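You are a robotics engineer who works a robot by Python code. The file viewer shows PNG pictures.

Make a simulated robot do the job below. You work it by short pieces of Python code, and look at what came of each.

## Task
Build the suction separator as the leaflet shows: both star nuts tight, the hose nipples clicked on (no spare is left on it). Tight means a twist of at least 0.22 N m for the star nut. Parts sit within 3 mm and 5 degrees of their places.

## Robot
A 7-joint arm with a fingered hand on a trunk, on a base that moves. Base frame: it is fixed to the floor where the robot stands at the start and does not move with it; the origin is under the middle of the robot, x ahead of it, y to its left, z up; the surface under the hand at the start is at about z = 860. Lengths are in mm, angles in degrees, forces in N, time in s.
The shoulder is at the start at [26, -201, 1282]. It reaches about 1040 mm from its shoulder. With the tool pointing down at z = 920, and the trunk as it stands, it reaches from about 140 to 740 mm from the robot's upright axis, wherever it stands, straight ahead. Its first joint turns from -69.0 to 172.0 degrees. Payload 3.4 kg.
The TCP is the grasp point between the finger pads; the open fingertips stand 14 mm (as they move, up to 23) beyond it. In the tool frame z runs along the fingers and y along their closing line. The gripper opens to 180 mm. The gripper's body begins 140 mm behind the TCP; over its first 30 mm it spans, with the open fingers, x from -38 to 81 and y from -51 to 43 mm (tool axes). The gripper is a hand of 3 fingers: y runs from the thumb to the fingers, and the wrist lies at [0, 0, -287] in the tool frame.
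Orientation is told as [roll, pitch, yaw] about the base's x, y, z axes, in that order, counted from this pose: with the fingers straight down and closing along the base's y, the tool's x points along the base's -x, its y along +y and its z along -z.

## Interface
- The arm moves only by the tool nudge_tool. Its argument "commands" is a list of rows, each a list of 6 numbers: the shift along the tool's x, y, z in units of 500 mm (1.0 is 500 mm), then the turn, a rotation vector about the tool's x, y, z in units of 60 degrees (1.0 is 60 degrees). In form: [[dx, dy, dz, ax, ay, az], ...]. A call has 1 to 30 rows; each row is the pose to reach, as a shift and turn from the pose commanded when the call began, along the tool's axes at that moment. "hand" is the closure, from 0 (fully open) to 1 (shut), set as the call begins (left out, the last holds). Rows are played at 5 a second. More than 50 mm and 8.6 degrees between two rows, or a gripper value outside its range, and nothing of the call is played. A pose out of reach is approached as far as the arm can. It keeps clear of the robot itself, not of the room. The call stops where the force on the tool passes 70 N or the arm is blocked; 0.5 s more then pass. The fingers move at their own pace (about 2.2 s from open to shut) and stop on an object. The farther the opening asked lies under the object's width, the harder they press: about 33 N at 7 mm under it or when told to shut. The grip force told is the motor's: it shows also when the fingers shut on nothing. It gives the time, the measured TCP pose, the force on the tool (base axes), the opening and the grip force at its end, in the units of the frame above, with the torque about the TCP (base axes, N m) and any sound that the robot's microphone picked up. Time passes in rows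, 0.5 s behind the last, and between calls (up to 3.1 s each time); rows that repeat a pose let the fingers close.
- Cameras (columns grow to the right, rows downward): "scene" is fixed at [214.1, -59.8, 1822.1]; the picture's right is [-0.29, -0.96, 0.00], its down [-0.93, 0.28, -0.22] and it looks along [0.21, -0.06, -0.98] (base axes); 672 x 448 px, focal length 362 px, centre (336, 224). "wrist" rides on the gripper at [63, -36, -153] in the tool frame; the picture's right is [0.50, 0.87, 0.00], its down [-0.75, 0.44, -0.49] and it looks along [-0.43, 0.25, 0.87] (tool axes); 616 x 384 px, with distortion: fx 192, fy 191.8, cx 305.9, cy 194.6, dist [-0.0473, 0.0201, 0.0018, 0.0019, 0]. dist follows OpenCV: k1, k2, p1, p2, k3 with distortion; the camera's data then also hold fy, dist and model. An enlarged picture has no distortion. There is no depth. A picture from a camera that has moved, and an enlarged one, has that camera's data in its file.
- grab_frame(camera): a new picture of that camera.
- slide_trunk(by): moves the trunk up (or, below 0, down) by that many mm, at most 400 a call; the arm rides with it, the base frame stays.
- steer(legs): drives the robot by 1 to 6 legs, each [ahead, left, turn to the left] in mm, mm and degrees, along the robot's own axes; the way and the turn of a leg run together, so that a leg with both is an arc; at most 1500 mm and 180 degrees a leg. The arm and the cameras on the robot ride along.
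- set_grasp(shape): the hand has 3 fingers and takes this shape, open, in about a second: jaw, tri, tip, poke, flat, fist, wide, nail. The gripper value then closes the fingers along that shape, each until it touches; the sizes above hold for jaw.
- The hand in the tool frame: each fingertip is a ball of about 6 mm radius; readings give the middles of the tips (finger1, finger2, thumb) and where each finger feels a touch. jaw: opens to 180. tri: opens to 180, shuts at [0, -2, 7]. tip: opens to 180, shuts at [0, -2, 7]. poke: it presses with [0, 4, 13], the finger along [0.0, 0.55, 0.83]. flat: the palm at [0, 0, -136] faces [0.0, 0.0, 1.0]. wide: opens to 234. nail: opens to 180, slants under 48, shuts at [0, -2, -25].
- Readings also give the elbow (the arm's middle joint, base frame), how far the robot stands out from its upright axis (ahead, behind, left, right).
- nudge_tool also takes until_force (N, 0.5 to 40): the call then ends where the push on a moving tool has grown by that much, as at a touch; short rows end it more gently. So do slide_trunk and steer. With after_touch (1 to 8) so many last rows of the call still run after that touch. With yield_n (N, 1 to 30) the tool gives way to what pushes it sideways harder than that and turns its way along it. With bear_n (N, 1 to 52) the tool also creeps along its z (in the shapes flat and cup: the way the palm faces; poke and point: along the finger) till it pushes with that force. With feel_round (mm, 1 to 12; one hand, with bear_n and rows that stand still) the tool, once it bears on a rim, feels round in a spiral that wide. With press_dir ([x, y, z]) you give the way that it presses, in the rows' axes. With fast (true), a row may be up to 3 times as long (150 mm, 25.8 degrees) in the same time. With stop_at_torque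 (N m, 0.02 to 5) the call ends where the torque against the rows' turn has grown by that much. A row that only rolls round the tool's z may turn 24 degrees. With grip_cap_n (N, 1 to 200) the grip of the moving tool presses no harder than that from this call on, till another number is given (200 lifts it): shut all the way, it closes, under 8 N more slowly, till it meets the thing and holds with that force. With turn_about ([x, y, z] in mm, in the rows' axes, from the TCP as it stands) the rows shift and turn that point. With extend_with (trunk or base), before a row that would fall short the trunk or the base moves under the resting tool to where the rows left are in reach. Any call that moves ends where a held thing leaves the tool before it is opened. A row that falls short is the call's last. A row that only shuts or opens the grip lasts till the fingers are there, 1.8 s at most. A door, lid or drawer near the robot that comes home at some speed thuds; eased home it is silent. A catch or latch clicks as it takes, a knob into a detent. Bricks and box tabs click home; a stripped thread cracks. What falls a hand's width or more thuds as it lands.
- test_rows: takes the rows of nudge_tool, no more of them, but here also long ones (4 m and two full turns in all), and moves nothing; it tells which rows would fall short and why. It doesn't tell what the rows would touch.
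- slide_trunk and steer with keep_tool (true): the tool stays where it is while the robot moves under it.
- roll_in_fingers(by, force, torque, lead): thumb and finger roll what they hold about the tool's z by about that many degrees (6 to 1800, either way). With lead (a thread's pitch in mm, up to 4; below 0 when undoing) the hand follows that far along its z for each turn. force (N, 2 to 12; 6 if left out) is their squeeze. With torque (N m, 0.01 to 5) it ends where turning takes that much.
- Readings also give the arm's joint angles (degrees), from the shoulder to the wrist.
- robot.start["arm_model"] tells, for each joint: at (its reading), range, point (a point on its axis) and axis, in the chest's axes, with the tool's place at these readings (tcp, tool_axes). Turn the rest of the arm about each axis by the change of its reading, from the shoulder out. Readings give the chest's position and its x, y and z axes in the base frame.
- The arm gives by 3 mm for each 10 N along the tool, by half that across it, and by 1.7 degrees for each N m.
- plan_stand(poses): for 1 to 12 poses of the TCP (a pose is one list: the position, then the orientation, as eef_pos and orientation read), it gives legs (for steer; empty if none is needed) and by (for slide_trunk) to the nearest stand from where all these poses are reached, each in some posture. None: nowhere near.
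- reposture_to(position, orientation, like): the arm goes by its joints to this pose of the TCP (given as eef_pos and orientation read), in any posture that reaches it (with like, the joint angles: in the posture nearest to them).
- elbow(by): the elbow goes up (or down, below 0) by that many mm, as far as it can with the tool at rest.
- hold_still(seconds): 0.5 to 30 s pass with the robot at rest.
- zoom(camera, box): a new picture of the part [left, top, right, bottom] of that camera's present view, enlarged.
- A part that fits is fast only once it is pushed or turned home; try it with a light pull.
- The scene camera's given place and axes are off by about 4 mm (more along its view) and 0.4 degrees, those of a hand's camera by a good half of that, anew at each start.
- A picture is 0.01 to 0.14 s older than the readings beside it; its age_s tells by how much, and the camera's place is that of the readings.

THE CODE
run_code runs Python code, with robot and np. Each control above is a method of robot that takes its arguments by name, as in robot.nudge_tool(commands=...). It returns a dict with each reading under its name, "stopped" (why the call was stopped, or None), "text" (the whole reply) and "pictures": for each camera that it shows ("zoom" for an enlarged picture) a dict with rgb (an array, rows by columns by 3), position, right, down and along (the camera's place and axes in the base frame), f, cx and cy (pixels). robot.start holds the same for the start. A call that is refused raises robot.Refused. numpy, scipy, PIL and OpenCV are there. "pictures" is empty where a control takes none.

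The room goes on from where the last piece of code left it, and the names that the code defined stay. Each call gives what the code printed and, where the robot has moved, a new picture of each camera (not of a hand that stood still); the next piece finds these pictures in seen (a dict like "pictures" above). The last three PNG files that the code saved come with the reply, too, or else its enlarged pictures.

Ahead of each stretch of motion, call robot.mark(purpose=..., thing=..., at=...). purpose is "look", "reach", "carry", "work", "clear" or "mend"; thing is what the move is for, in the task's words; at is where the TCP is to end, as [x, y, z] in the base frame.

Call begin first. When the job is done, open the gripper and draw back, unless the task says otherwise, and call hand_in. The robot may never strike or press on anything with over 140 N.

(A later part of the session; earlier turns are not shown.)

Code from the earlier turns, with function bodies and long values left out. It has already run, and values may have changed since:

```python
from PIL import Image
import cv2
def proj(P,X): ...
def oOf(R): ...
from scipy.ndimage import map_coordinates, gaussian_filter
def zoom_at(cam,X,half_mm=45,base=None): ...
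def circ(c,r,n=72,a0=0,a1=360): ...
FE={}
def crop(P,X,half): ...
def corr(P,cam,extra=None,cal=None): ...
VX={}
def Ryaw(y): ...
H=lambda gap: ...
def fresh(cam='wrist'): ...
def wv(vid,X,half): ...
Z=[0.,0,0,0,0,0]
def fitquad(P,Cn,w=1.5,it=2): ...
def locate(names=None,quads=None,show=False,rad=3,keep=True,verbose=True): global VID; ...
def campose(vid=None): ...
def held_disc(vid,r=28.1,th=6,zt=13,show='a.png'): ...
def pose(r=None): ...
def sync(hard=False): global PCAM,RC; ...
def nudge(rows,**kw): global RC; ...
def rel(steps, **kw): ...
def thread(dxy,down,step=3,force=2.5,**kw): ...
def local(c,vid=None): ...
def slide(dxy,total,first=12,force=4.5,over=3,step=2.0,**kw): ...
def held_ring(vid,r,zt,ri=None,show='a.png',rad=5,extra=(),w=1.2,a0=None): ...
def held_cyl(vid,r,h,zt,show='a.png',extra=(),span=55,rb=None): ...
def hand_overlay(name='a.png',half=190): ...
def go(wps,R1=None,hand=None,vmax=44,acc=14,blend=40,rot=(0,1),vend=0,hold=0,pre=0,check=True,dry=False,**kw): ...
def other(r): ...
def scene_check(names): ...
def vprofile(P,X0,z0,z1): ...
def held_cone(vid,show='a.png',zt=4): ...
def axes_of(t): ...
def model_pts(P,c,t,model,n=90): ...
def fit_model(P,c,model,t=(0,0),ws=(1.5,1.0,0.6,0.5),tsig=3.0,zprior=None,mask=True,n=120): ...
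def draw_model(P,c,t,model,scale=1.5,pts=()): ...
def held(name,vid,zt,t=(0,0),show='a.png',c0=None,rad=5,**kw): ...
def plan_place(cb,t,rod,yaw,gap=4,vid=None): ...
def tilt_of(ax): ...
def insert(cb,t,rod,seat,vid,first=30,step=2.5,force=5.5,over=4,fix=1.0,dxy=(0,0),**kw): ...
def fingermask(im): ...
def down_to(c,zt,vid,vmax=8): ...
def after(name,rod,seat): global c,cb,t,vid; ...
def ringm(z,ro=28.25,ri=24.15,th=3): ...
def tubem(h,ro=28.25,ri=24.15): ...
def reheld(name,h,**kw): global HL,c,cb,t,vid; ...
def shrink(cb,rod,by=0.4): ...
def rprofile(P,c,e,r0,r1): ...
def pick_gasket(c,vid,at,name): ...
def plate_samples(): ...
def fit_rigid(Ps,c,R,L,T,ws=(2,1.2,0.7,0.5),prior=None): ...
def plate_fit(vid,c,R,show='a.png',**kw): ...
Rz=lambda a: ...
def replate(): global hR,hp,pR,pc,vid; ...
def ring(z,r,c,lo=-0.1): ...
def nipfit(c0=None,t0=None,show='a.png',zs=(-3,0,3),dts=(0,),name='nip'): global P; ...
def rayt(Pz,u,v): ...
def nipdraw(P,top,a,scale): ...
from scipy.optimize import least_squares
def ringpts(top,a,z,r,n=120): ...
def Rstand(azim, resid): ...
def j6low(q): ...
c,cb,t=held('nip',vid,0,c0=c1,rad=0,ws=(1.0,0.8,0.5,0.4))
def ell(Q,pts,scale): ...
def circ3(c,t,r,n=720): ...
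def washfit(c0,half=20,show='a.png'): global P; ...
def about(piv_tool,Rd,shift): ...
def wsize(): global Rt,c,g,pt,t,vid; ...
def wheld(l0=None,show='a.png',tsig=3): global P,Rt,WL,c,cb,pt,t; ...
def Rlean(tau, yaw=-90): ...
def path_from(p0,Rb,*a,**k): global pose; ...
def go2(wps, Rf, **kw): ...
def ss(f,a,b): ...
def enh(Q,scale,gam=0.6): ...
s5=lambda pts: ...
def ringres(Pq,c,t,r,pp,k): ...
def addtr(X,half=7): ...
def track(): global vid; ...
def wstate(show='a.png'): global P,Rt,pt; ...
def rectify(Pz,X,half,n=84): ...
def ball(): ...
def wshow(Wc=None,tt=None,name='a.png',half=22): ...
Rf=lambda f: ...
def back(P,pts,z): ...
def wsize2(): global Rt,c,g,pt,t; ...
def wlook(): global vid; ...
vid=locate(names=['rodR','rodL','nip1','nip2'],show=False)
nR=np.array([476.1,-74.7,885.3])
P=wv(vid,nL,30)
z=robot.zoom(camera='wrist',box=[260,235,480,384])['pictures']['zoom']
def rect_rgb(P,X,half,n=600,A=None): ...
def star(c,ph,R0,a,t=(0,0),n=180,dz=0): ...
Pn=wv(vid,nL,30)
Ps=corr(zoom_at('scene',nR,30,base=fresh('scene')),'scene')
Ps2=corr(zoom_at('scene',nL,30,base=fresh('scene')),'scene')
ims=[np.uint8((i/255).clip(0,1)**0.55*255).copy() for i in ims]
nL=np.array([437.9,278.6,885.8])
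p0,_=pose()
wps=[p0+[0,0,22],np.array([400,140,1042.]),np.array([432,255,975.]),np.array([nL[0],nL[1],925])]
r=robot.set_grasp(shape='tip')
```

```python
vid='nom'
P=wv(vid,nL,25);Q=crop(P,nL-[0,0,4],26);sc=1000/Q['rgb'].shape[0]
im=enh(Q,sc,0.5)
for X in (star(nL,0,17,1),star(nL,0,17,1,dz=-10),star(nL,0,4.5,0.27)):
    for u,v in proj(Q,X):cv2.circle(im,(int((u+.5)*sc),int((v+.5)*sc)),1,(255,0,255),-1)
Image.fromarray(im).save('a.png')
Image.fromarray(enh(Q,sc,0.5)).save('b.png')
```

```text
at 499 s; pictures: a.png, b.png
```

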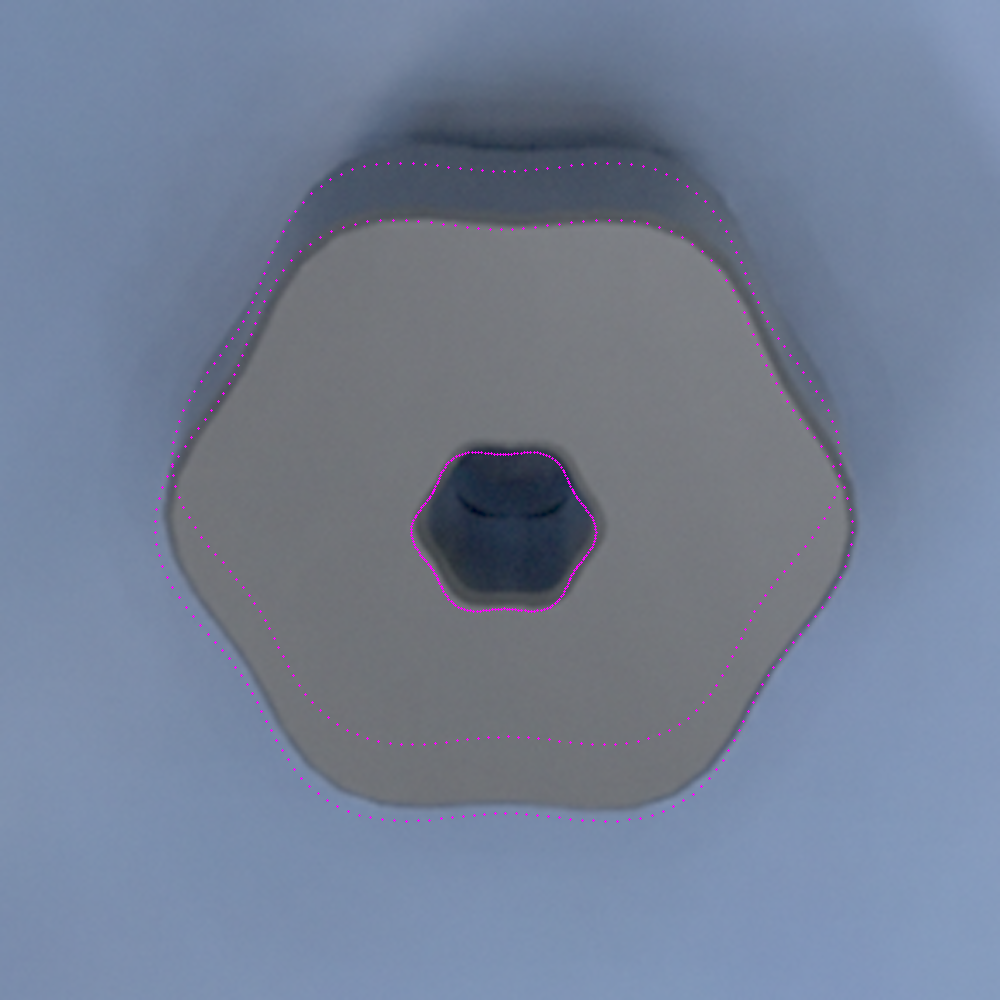

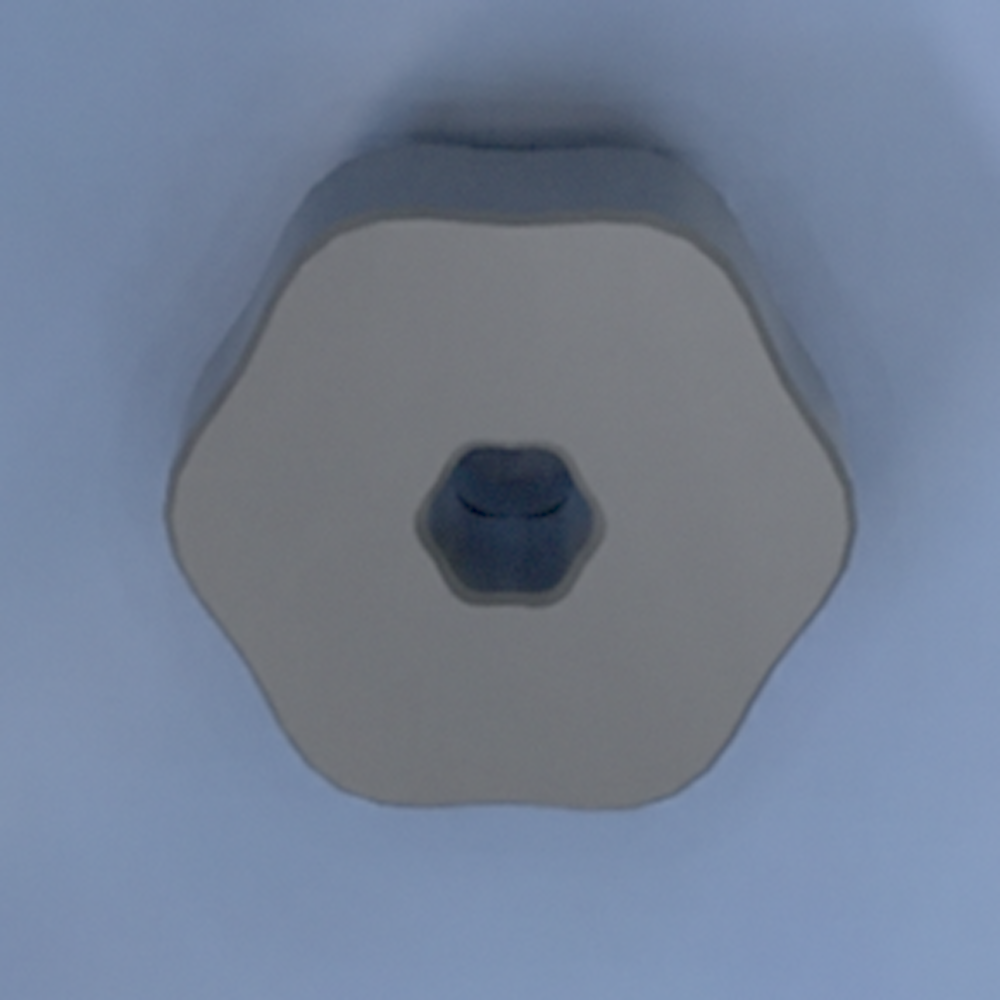

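```python
NUT={'R0':17.0,'a':0.9,'ch':0.45,'rh':4.65,'ah':0.27}
def nut_pts(P,x,N=None,n=180):
    N=N or NUT;c=x[:3];A=axes_of(x[3:5]);th=np.linspace(0,2*np.pi,n,endpoint=False);cs=np.cos(6*th);ang=th+np.radians(x[5])
    e=np.stack([np.cos(ang),np.sin(ang),0*th],-1);v=(P['position']-c)@A
    rr=N['R0']+N['a']*cs;vd=v[None]-rr[:,None]*e
    near=(vd*e).sum(1)>0.02*np.linalg.norm(v)
    L1=(rr-np.where(near,N['ch'],0))[:,None]*e+np.where(near,0,-N['ch'])[:,None]*[0,0,1]
    rh=N['rh']+N['ah']*cs;hn=(e@v)>0
    L2=(rh-np.where(hn,0,N['ch']))[:,None]*e+np.where(hn,0,-N['ch'])[:,None]*[0,0,1]
    return np.r_[L1,L2[::2]],np.r_[np.zeros(n,int),np.ones(n//2,int)],np.r_[near,hn[::2]]
def nutfit(P,c,ph,t=(0,0),ws=(1.5,0.9,0.5,0.4),tsig=2.0,zsig=1.0,free=False,hole=True,show='a.png',extra=()):
    im=P['rgb'].astype(np.float32);ims=[gaussian_filter(np.sqrt(im[...,k]/255)*255,0.9) for k in range(3)];fm=fingermask(P['rgb']);Hh,W=im.shape[:2]
    x=np.r_[c,t,ph].astype(float);x0=x.copy();N=dict(NUT)
    for w in ws:
        L,ids,nr=nut_pts(P,x,N);X=x[:3]+L@axes_of(x[3:5]).T;uv=proj(P,X)
        tg=np.zeros_like(uv)
        for k in (0,1):
            u=uv[ids==k];tg[ids==k]=np.roll(u,-1,0)-np.roll(u,1,0)
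        tg/=np.linalg.norm(tg,axis=1,keepdims=True);nv=np.stack([tg[:,1],-tg[:,0]],1)
        k=P['f']/((x[:3]-P['position'])@P['along']);s=np.linspace(-w,w,41)*k;U=uv[:,None]+s[None,:,None]*nv[:,None]
        prof=np.stack([map_coordinates(i,[U[...,1],U[...,0]],order=1,mode='nearest') for i in ims],-1)
        gg=gaussian_filter(np.linalg.norm(np.gradient(prof,axis=1),axis=-1),(0,1.0))/(s[1]-s[0])
        j=gg[:,2:-2].argmax(1)+2;ii=np.arange(len(j));gm=gg[ii,j];den=np.minimum(gg[ii,j-1]-2*gm+gg[ii,j+1],-1e-9)
        o=s[j]+np.clip(0.5*(gg[ii,j-1]-gg[ii,j+1])/den,-1,1)*(s[1]-s[0]);E=uv+o[:,None]*nv
        Ei=np.clip(E.round().astype(int),0,[W-1,Hh-1]);ok=(j>2)&(j<38)&(gm>2.0)&~fm[Ei[:,1],Ei[:,0]]&(E[:,0]>2)&(E[:,0]<W-3)&(E[:,1]>2)&(E[:,1]<Hh-3)
        ok&=(nr==np.roll(nr,2))&(nr==np.roll(nr,-2))
        if not hole:ok&=ids==0
        keys=['R0','a','rh','ah'] if free else []
        def f(y):
            M=dict(N);M.update(zip(keys,y[6:]));L_,_,_=nut_pts(P,np.r_[x[:5],y[5]],M)
            r=((proj(P,y[:3]+L_[ok]@axes_of(y[3:5]).T)-E[ok])*nv[ok]).sum(1)/k/0.08
            r=r/np.sqrt(np.sqrt(1+(r/1.5)**2))/(1+(r/8)**2)**0.2
            return np.r_[r*0.4,(y[3:5]-x0[3:5])/tsig,(y[2]-x0[2])/zsig]
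        sol=least_squares(f,np.r_[x,[N[q] for q in keys]]);x=sol.x[:6];N.update(zip(keys,sol.x[6:]))
    L,ids,nr=nut_pts(P,x,N);uv=proj(P,x[:3]+L@axes_of(x[3:5]).T);r=((uv-E)*nv).sum(1)/k
    info=[int((ok&(ids==i)&(np.abs(r)<0.2)).sum()) for i in (0,1)]
    if show:
        Q=crop(P,x[:3]-[0,0,4],28);sc=900/Q['rgb'].shape[0];I=enh(Q,sc,0.55)
        for u,v in proj(Q,x[:3]+L@axes_of(x[3:5]).T)[::2]:cv2.circle(I,(int((u+.5)*sc),int((v+.5)*sc)),1,(255,0,255),-1)
        for cc,r_,col in extra:
            for u,v in proj(Q,circ(cc,r_,40)):cv2.circle(I,(int((u+.5)*sc),int((v+.5)*sc)),1,col,-1)
        Image.fromarray(I).save(show)
    return x,info,N
x,info,N=nutfit(P,nL,0,tsig=0.1,zsig=0.02,free=True);print(x.round(2),info,N)
x2,info,N2=nutfit(Pn,nL,0,tsig=0.1,zsig=0.02,free=True,show='b.png');print(x2.round(2),info,N2)
x3,info,N3=nutfit(Ps2,nL,0,tsig=0.1,zsig=0.02,free=True,show=None);print(x3.round(2),info,N3)
x4,info,N4=nutfit(Ps,nR,11,tsig=0.1,zsig=0.02,free=True,show='c.png');print(x4.round(2),info,N4)
```

```text
[ 4.3774e+02  2.7908e+02  8.8580e+02  2.0000e-02  2.0000e-02 -1.0300e+00] [172, 71] {'R0': np.float64(17.024319231790795), 'a': np.float64(0.8371238338366656), 'ch': 0.45, 'rh': np.float64(4.488707230484338), 'ah': np.float64(0.1450727540712994)}
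[ 4.3809e+02  2.7902e+02  8.8580e+02 -4.0000e-02  2.0000e-02 -1.0400e+00] [163, 73] {'R0': np.float64(16.993540951990024), 'a': np.float64(0.8311982243428068), 'ch': 0.45, 'rh': np.float64(4.456054806453608), 'ah': np.float64(0.19505136849942029)}
[ 4.3788e+02  2.7863e+02  8.8580e+02 -2.0000e-02 -1.0000e-02 -8.2000e-01] [143, 51] {'R0': np.float64(17.132111475134487), 'a': np.float64(0.8138117423594576), 'ch': 0.45, 'rh': np.float64(4.4845434830949795), 'ah': np.float64(0.14950488103470527)}
[ 4.7642e+02 -7.4710e+01  8.8530e+02  1.0000e-02  0.0000e+00  1.1880e+01] [142, 53] {'R0': np.float64(17.096368565306168), 'a': np.float64(0.7910209000992494), 'ch': 0.45, 'rh': np.float64(4.411796779833954), 'ah': np.float64(0.14566226615163455)}
at 499 s; pictures: a.png, b.png, c.png
```

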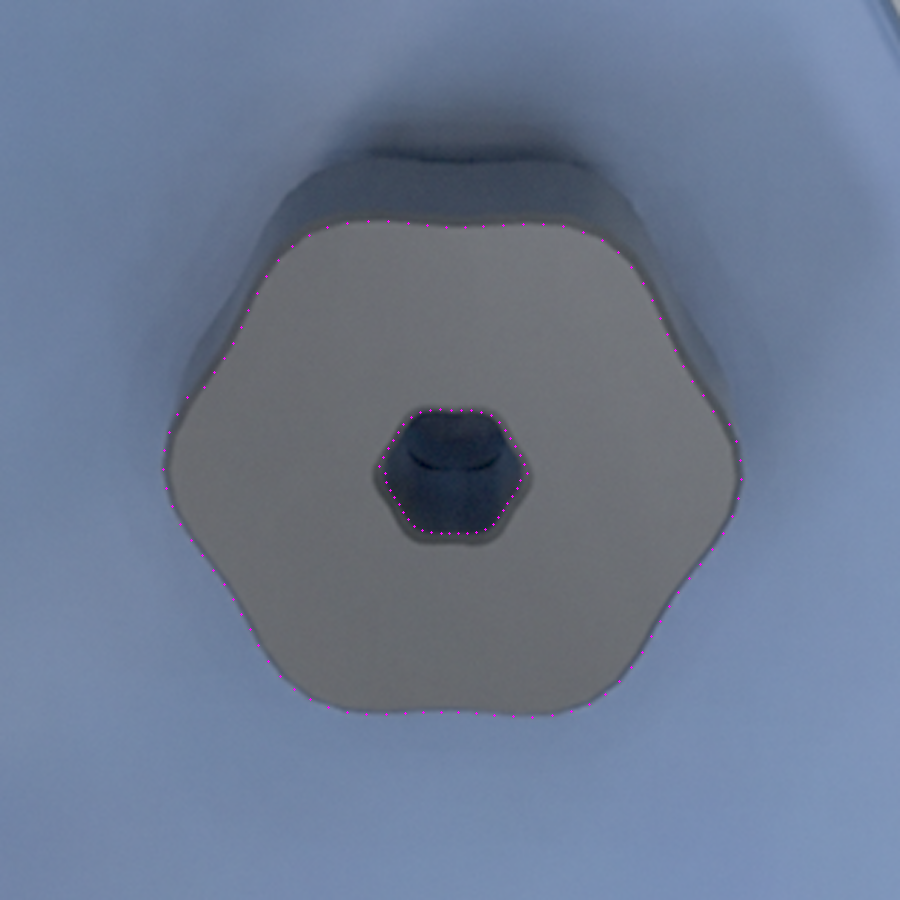

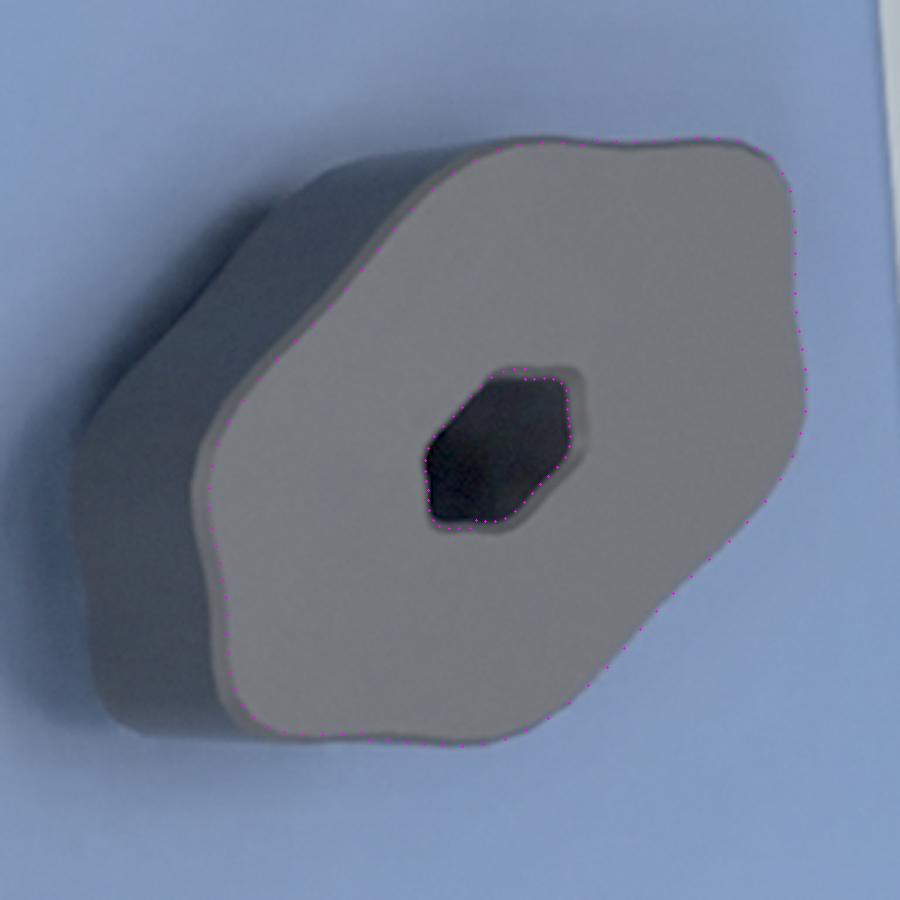

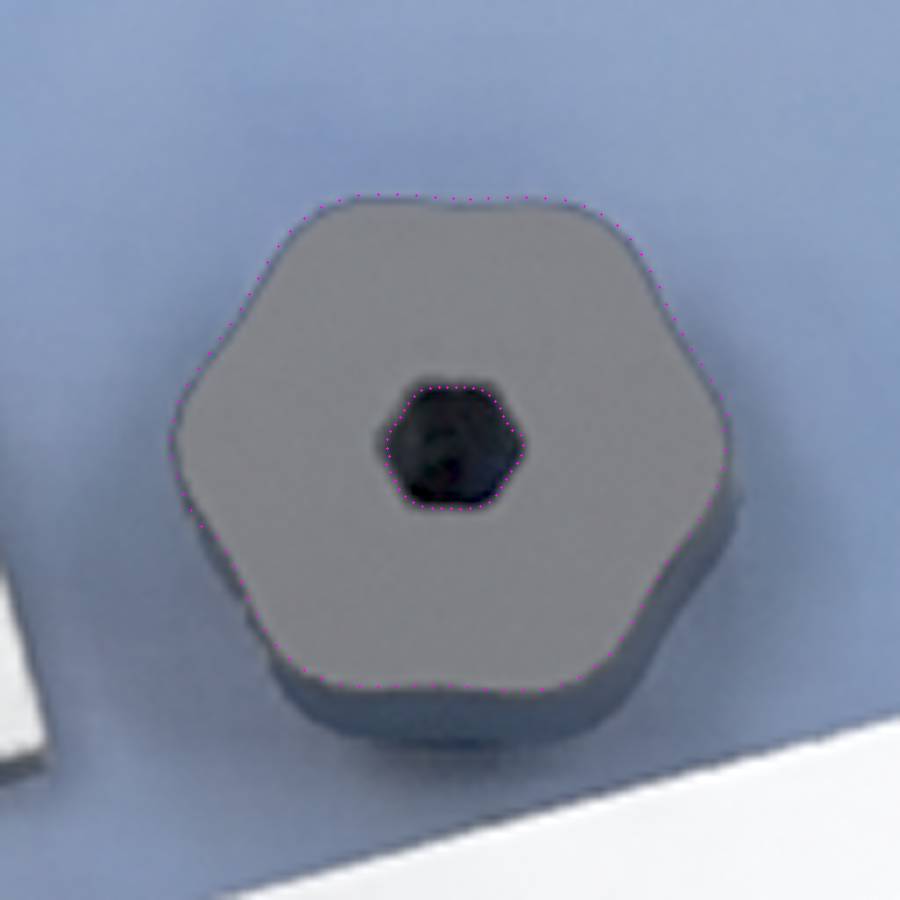

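```python
NUT.update(R0=17.03,a=0.83,rh=4.48,ah=0.17)
nL=x[:3].copy();pt,Rt=campose(vid);d=nL-(pt+Rt@[0,0,2.0]);print(d)
p0,_=pose()
r=go([p0+d*[1,1,0.35],p0+d],None,hand=H(46),vmax=6,acc=3,blend=4,check=False,grip_cap_n=200)
def nlook(c0,ph,t=(0,0),tsig=2,zsig=1.0,show='a.png',extra=(),hole=True):
    global P,pt,Rt
    P=wv(vid,c0,25);x,info,_=nutfit(P,c0,ph,t,tsig=tsig,zsig=zsig,show=show,extra=extra,hole=hole);pt,Rt=campose(vid)
    print('nut',x[:3].round(2),'tilt',x[3:5].round(1),'phase',round(x[5],1),info,'in tool',(Rt.T@(x[:3]-pt)).round(2),'tool',pt.round(2),oOf(Rt).round(2));return x
x=nlook(nL,-1,tsig=0.1)
```

```text
[  0.27000113  -1.29025694 -35.67399517]
501.6 | [438.4, 277.8, 886.8] | [-0.3, -0.1, -60.2] | [-0.5, 0.2, -1.2] | [-0.03, 0.0, -0.01] | 40.7 | 0.0 | [[19.0, 10.7, 5.4], [-17.8, 9.3, 5.3], [0.0, -23.0, 5.2]] | [76.8, 9.0, -88.8, 77.3, 76.7, -86.3, 38.8] | [214.3, -12.2, 1208.6]
   > touch: [[14.8, 8.7, 5.5], [-13.7, 7.8, 5.2], [1.3, -18.2, 4.9]]
   > joints allow a turn about the tool's z of: [170.0, -210.0]
nut [436.31 278.17 885.24] tilt [-0.  0.] phase 0.4 [119, 72] in tool [-0.06 -0.49  1.57] tool [436.71 278.46 886.81] [ -0.35   0.13 -60.21]
at 502 s; pictures: scene, wrist, a.png
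```

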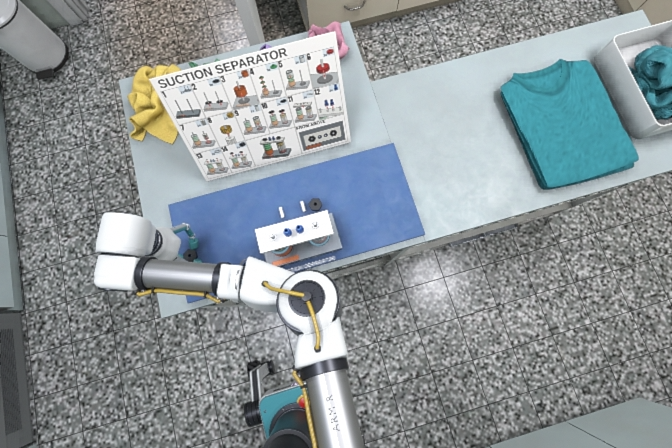

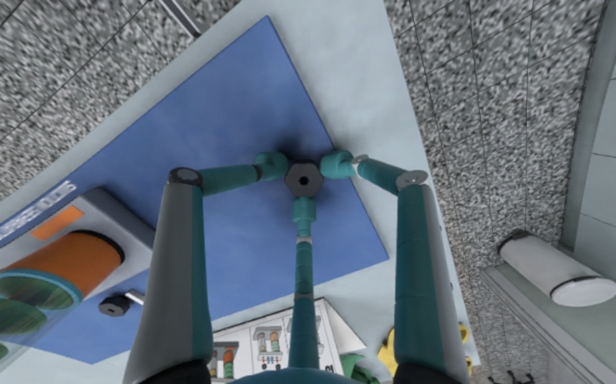

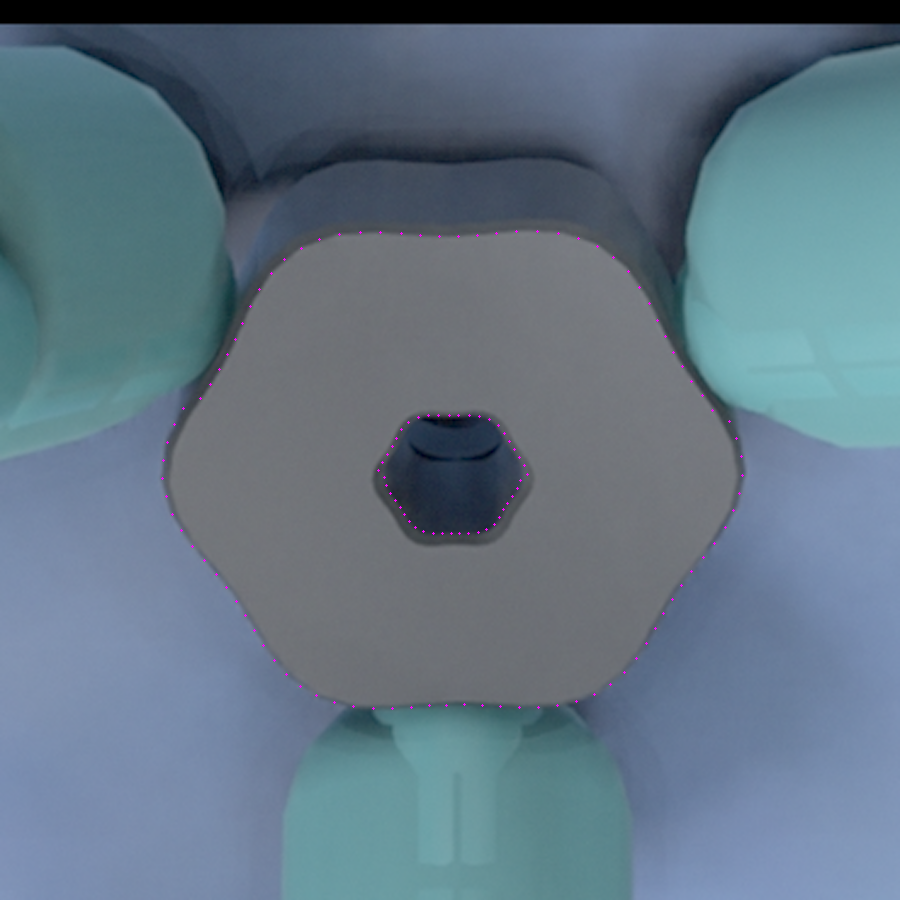

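```python
r=nudge([Z]*2,hand=1.0,grip_cap_n=8)
x=nlook(x[:3],x[5],tsig=2)
```

```text
502.7 | [438.5, 277.8, 886.8] | [-0.3, -0.1, -60.2] | [0.5, 0.0, 0.6] | [0.01, -0.02, -0.02] | 34.6 | 8.2 | [[17.9, 11.3, 7.3], [-16.5, 9.2, 6.7], [-0.2, -23.0, 6.7]] | [76.8, 9.0, -88.8, 77.3, 76.7, -86.3, 38.8] | [214.3, -12.2, 1208.6]
   > mean force: [-0.05, -0.12, 0.27]
   > touch: [[14.5, 8.6, 6.9], [-12.8, 8.2, 6.7], [1.1, -19.1, 6.1]]
   > joints allow a turn about the tool's z of: [170.0, -210.0]
nut [435.95 278.34 885.65] tilt [-0.1  0.3] phase 0.2 [121, 74] in tool [ 0.3  -0.79  1.19] tool [436.79 278.47 886.84] [ -0.33   0.12 -60.21]
at 503 s; pictures: scene, wrist, a.png
```

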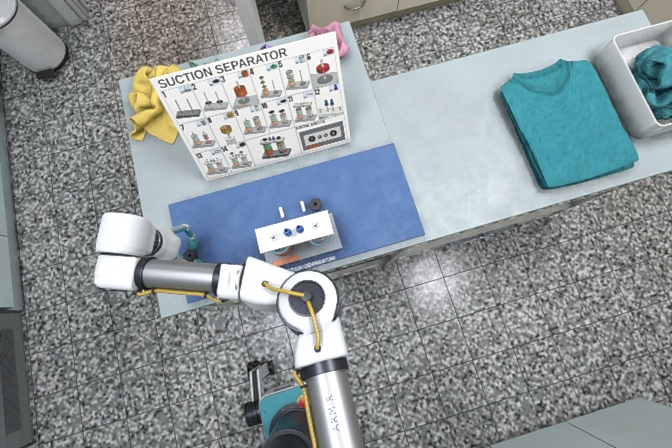

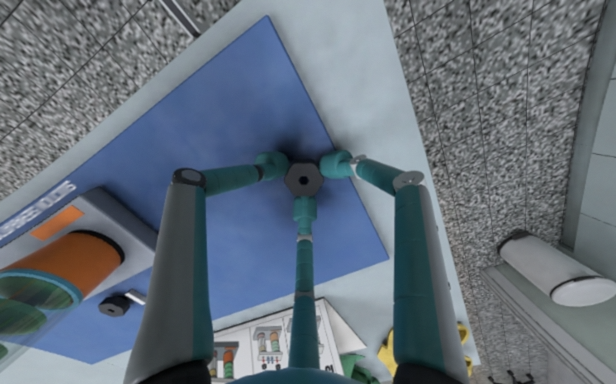

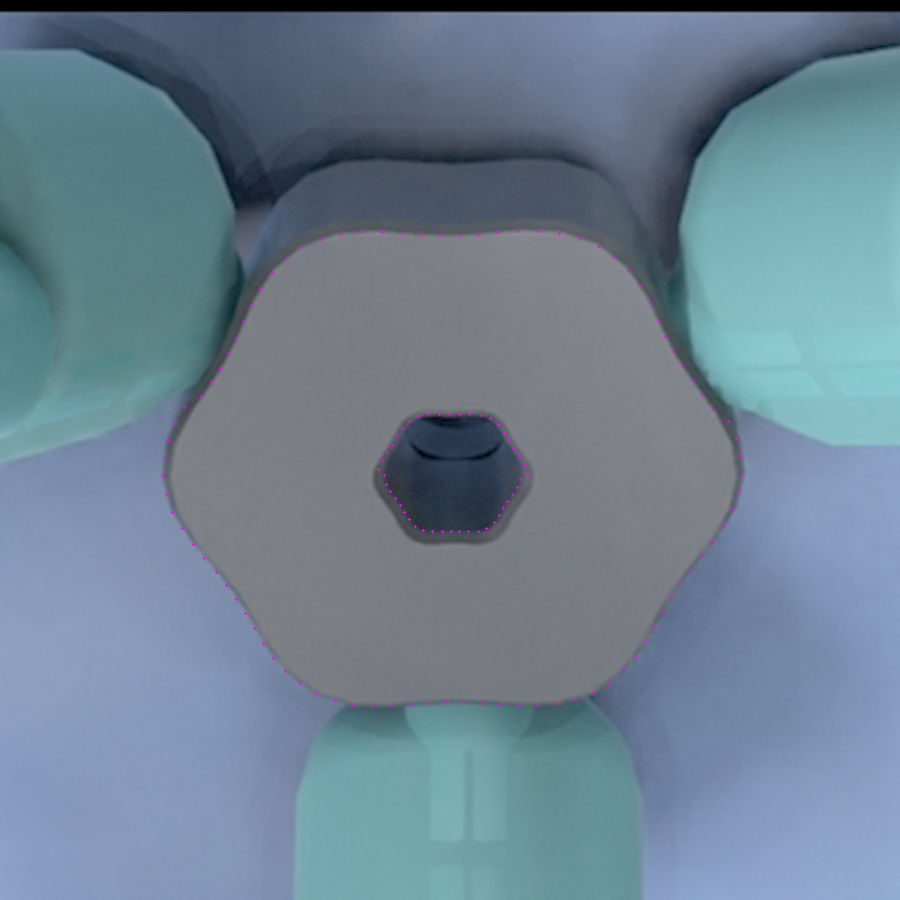

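```python
pt,Rt=campose(vid);NL=Rt.T@(x[:3]-pt);NAX=Rt.T@axes_of(x[3:5])[:,2]
robot.mark(purpose='carry',thing='star nut',at=[391,40,1056])
p0,_=pose();off=pt-(x[:3]-[0,0,18])
tgt=FE['rodL'][0]+[0,0,5]+off
wps=[p0+[0,0,60],np.array([415,200,1050.]),np.array([395,110,1078.]),np.array([tgt[0],tgt[1]+12,tgt[2]+8]),tgt]
go(wps,Ryaw(-60),vmax=40,acc=11,blend=30,dry=True)
r=go(wps,Ryaw(-60),vmax=40,acc=11,blend=30)
vid=locate(names=['rodR','nip1','nip2'])
def nheld(rod='rodL',ph=None,**k):
    global x,NL,cb
    pt,Rt=campose(vid);c0=pt+Rt@NL
    ex=[(FE[rod][0],3.0,(255,0,0))]
    x=nlook(c0,x[5] if ph is None else ph,t=tilt_of(Rt@NAX),extra=ex,**k);NL=Rt.T@(x[:3]-pt);cb=x[:3]+axes_of(x[3:5])@[0,0,-18]
    print('rod tip - nut bottom',(FE[rod][0]-cb).round(2))
nheld()
```

```text
13 every row is in reach
fingertips at the last pose, as now bent (base frame): [[393.0, 61.0, 1056.0], [410.0, 30.0, 1058.0], [373.0, 28.0, 1056.0]]
505.9 | [392.4, 41.3, 1064.6] | [-0.1, 0.1, -59.6] | [-0.1, -1.0, -0.4] | [0.03, 0.01, 0.03] | 34.0 | 8.1 | [[18.7, 9.8, 7.1], [-17.4, 10.3, 6.7], [-0.2, -23.0, 6.7]] | [87.7, 42.7, -77.9, 106.6, 90.5, -100.5, 33.3] | [146.6, -221.6, 1291.0]
   > touch: [[15.9, 8.5, 7.5], [-13.0, 7.7, 7.2], [0.3, -19.3, 7.2]]
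   > joints allow a turn about the tool's z of: [140.0, -200.0]
w126 [ 0.29 -0.99 -0.23  0.07  0.01  0.03] {'nip1': 0.6, 'nip2': 0.7}
nut [ 391.27   40.56 1061.58] tilt [0.6 0.6] phase 1.4 [141, 65] in tool [ 0.43 -1.02  1.25] tool [ 392.36   40.7  1062.83] [ -0.16   0.07 -59.68]
rod tip - nut bottom [-0.02 -0.66 -5.35]
at 506 s; pictures: scene, wrist, a.png
```

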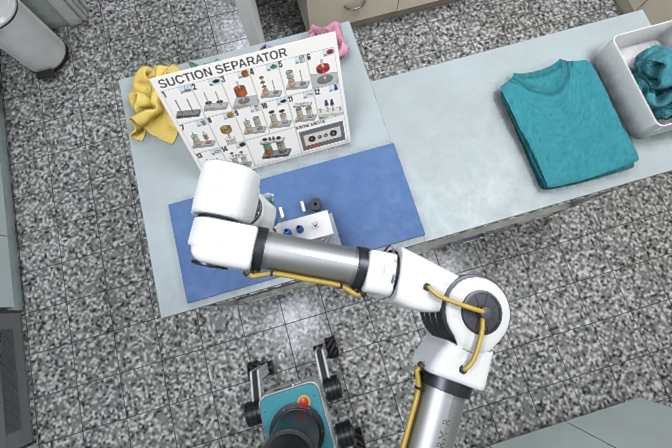

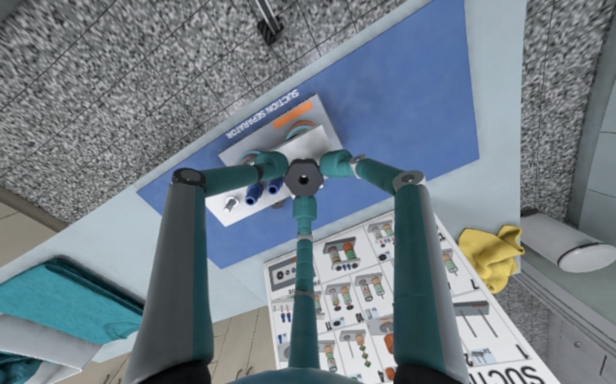

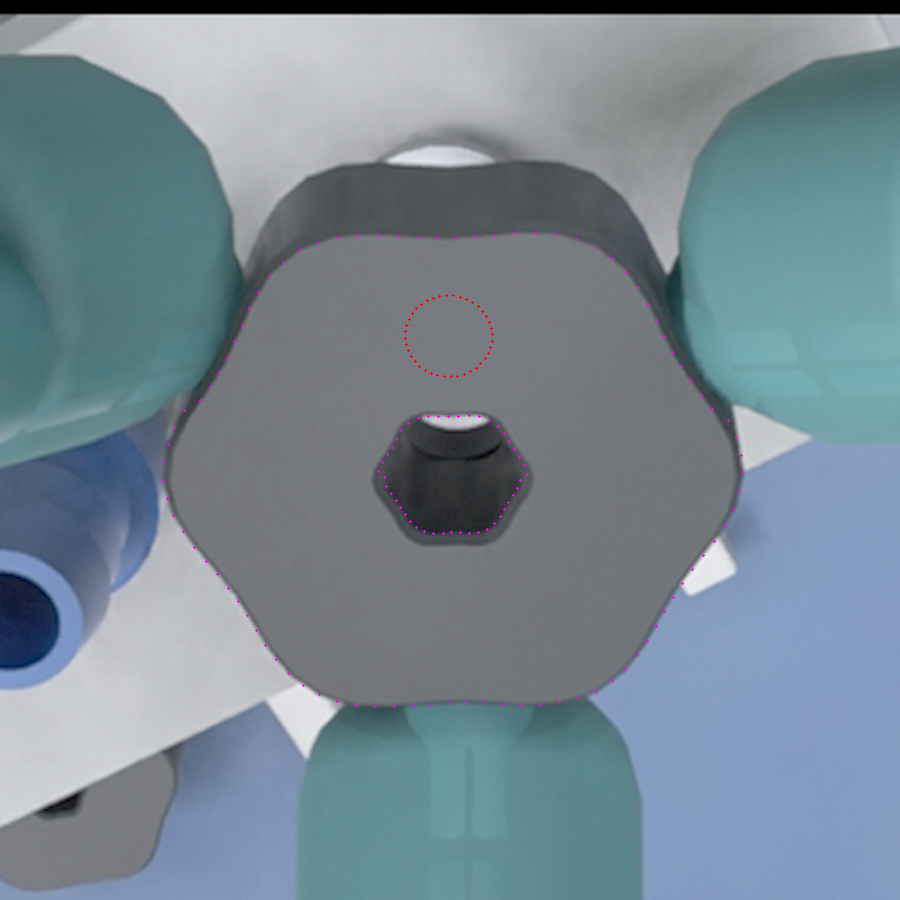

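```python
steps=[[0,-0.5,-1.5],[0,-0.5,-3.5]]+[[0,-0.5,-z] for z in np.arange(4.7,14,1.0)]
r=rel(steps,until_force=4.5);print(r['stopped']);print([l for l in r['text'].split('\n') if 'sound' in l or 'stopp' in l])
vid=locate(names=['rodR','nip1','nip2']);nheld()
```

```text
508.6 | [393.2, 39.4, 1054.4] | [0.1, -0.3, -59.6] | [0.6, -0.5, 1.8] | [0.05, 0.05, -0.06] | 24.7 | 8.6 | [[14.4, 10.7, 6.1], [-12.8, 7.0, 6.5], [-0.5, -16.5, 6.4]] | [86.8, 43.1, -78.2, 107.0, 89.4, -99.7, 33.1] | [143.9, -227.6, 1285.7]
   > touch: [[16.4, 7.8, 14.3], [-13.4, 7.1, 14.2], [2.8, -17.8, 13.0]]
   > joints allow a turn about the tool's z of: [140.0, -200.0]
   > stopped in row 11: the force on the tool changed by as much as was asked; the commanded pose now lies on the row's line, as far along as the tool got
stopped in row 11: the force on the tool changed by as much as was asked; the commanded pose now lies on the row's line, as far along as the tool got
["stopped in row 11: the force on the tool changed by as much as was asked; the commanded pose now lies on the row's line, as far along as the tool got"]
w127 [-0.91  0.8   0.31 -0.11 -0.08 -0.01] {'nip1': 0.5, 'nip2': 0.4, 'lab0': 0.2, 'lab1': 0.2, 'lab2': 0.2, 'lab3': 0.1}
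nut [ 391.64   39.66 1053.09] tilt [-1.2 -0.8] phase 1.4 [6, 15] in tool [ 0.71 -0.63  1.13] tool [ 392.54   39.37 1054.22] [  0.06  -0.14 -59.67]
rod tip - nut bottom [-0.84  0.8   3.13]
at 509 s; pictures: scene, wrist, a.png
```

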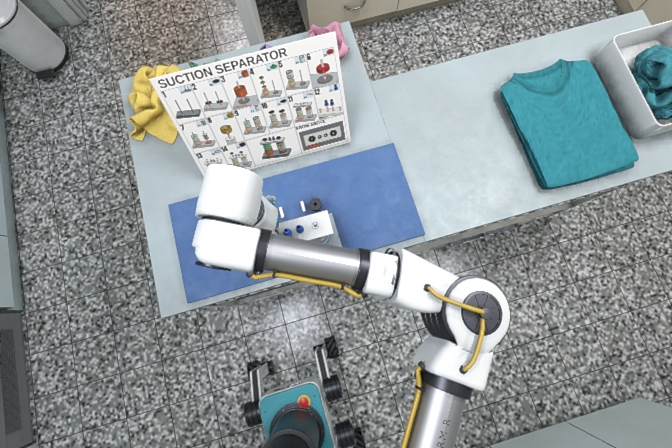

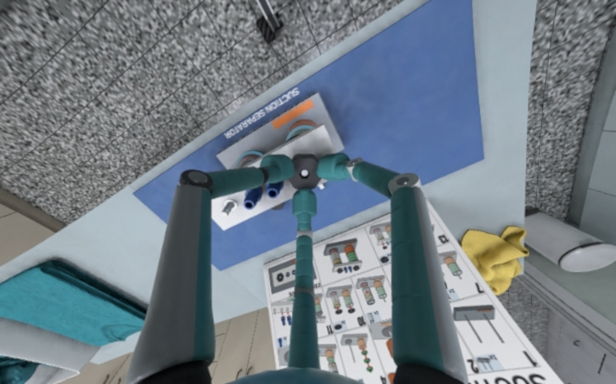

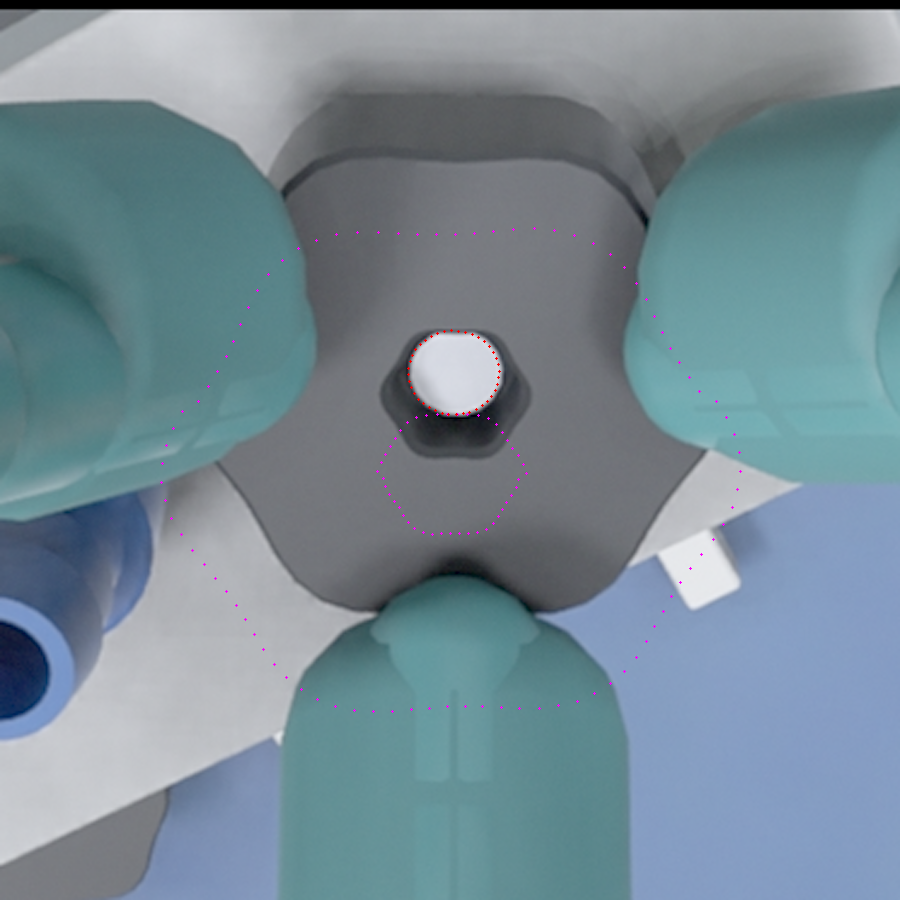

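```python
c0=FE['rodL'][0]+[0,0,2.3]
x=nlook(c0,1.0,zsig=3,tsig=3,extra=[(FE['rodL'][0],3.0,(255,0,0))],hole=False)
x=nlook(x[:3],x[5],t=x[3:5],zsig=3,tsig=3,extra=[(FE['rodL'][0],3.0,(255,0,0))],hole=False)
print(r['text'])
Ps=corr(zoom_at('scene',np.array([391,0,1020.]),70,base=fresh('scene')),'scene');Image.fromarray(enh(Ps,1.5,0.8)).save('b.png')
Pz=corr(robot.zoom(camera='wrist',box=[205,110,385,230])['pictures']['zoom'],'wrist',VX[vid]);Image.fromarray(enh(Pz,2,0.7)).save('c.png')
```

```text
nut [ 391.24   40.08 1041.42] tilt [-0.   0.3] phase -0.1 [95, 0] in tool [ 1.3  -0.78 12.8 ] tool [ 392.54   39.37 1054.22] [  0.06  -0.14 -59.67]
nut [ 391.24   40.08 1041.42] tilt [0.  0.2] phase -0.1 [95, 0] in tool [ 1.3  -0.78 12.8 ] tool [ 392.54   39.37 1054.22] [  0.06  -0.14 -59.67]
t: 508.6
eef_pos: [393.2, 39.4, 1054.4]
orientation: [0.1, -0.3, -59.6]
contact_force: [0.6, -0.5, 1.8]
torque: [0.05, 0.05, -0.06]
finger_gap: 24.7
grip_force: 8.6
shape: tip
fingertips: [[14.4, 10.7, 6.1], [-12.8, 7.0, 6.5], [-0.5, -16.5, 6.4]]
touch: [[16.4, 7.8, 14.3], [-13.4, 7.1, 14.2], [2.8, -17.8, 13.0]]
joint angles: [86.8, 43.1, -78.2, 107.0, 89.4, -99.7, 33.1]
elbow: [143.9, -227.6, 1285.7]
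joints allow a turn about the tool's z of: [140.0, -200.0]
trunk travel left (down, up): [-406.0, 136.0]
robot x, y, heading: [-182.3, 215.8, 0.0]
stands out: [638.0, 275.0, 269.0, 522.0]
chest position: [-174.3, 210.8, 1298.3]
chest axes: [[0.9999, 0.0009, -0.0161], [-0.0008, 1.0, 0.0039], [0.0161, -0.0039, 0.9999]]
stopped in row 11: the force on the tool changed by as much as was asked; the commanded pose now lies on the row's line, as far along as the tool got
at 509 s; pictures: a.png, b.png, c.png
```

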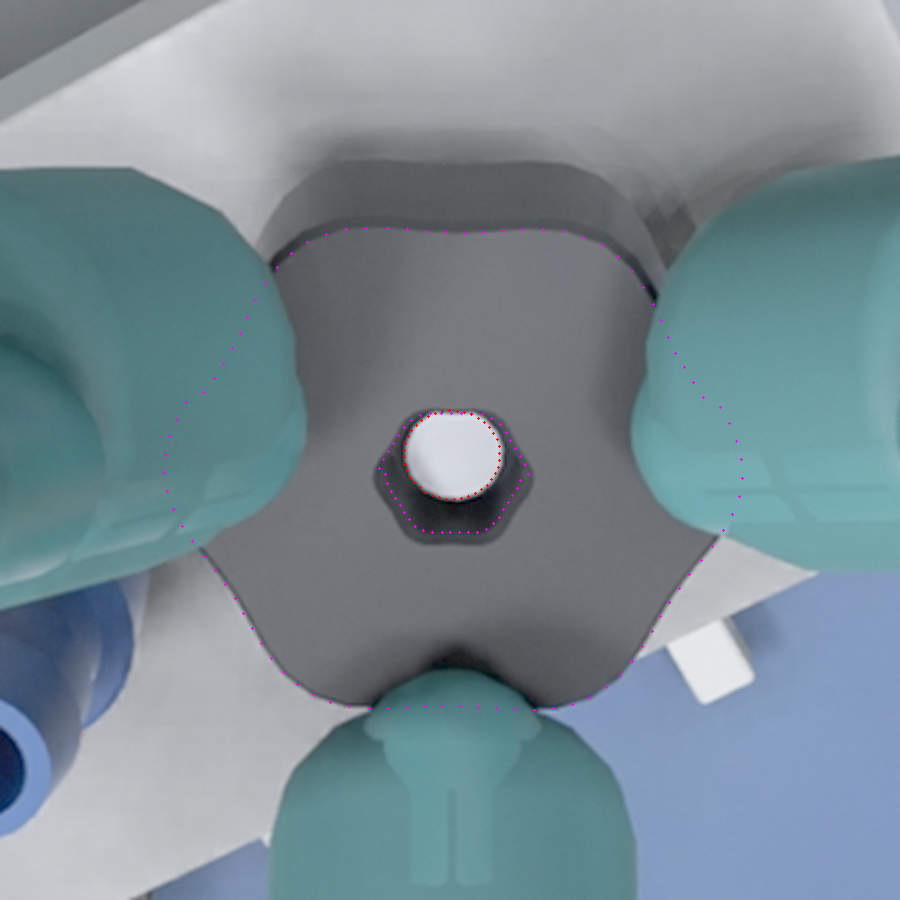

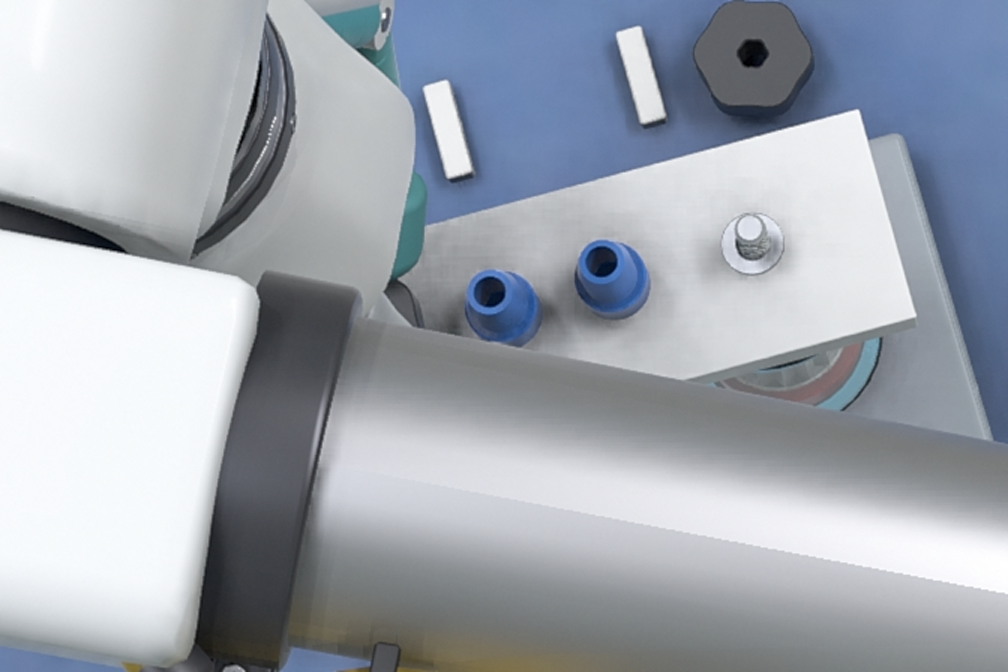

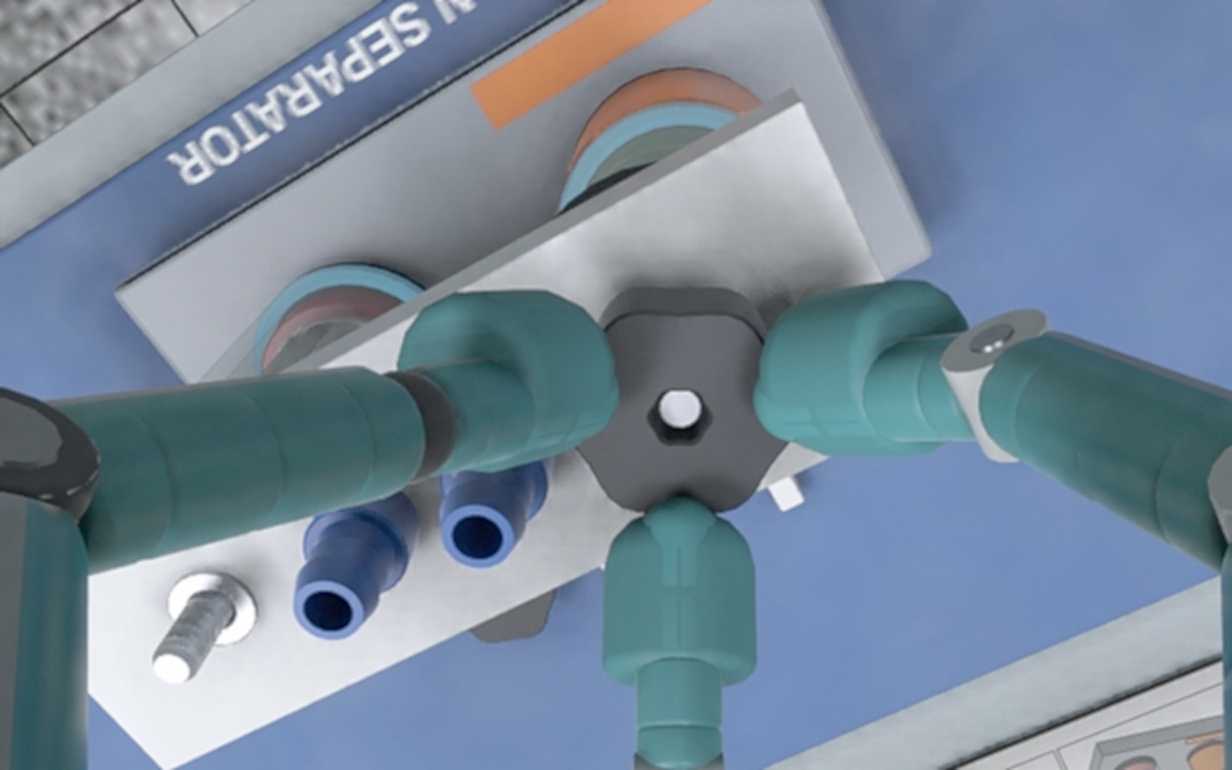

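```python
NUTL=x.copy()
robot.mark(purpose='work',thing='star nut',at=[391,40,1043])
d=x[:3]-(pt+Rt@[0,0,1.5]);print(d)
r=rel([[0,0,0.5],d*[0.5,0.5,-0.05],d*[1,1,0],d*[1,1,0.15],d*[1,1,0.5],d*[1,1,0.85],d],hand=H(54))
vid=locate(names=['rodL','rodR','nip1','nip2'])
x=nlook(x[:3],x[5],zsig=3,tsig=3,hole=False)
```

```text
[ -1.30342658   0.71168141 -11.30232899]
511.0 | [391.6, 39.5, 1043.6] | [0.2, -0.4, -59.6] | [1.2, -0.3, 0.2] | [0.02, -0.03, 0.02] | 54.1 | 0.0 | [[29.2, 16.9, 7.4], [-28.9, 15.5, 7.0], [0.3, -33.1, 7.7]] | [85.7, 43.3, -78.6, 107.6, 88.3, -98.8, 33.4] | [144.1, -225.7, 1277.4]
   > joints allow a turn about the tool's z of: [140.0, -200.0]
w128 [-0.56  0.43  0.84 -0.06 -0.02  0.04] {'rodL': 0.8, 'nip1': 0.8, 'nip2': 0.7, 'lab0': 0.3, 'lab1': 0.2, 'lab2': 0.3, 'lab3': 0.2}
nut [ 391.17   40.11 1041.65] tilt [0.1 0.3] phase 0.0 [168, 0] in tool [0.23 0.29 1.36] tool [ 391.03   39.78 1043.01] [  0.16  -0.2  -59.6 ]
at 511 s; pictures: scene, wrist, a.png
```

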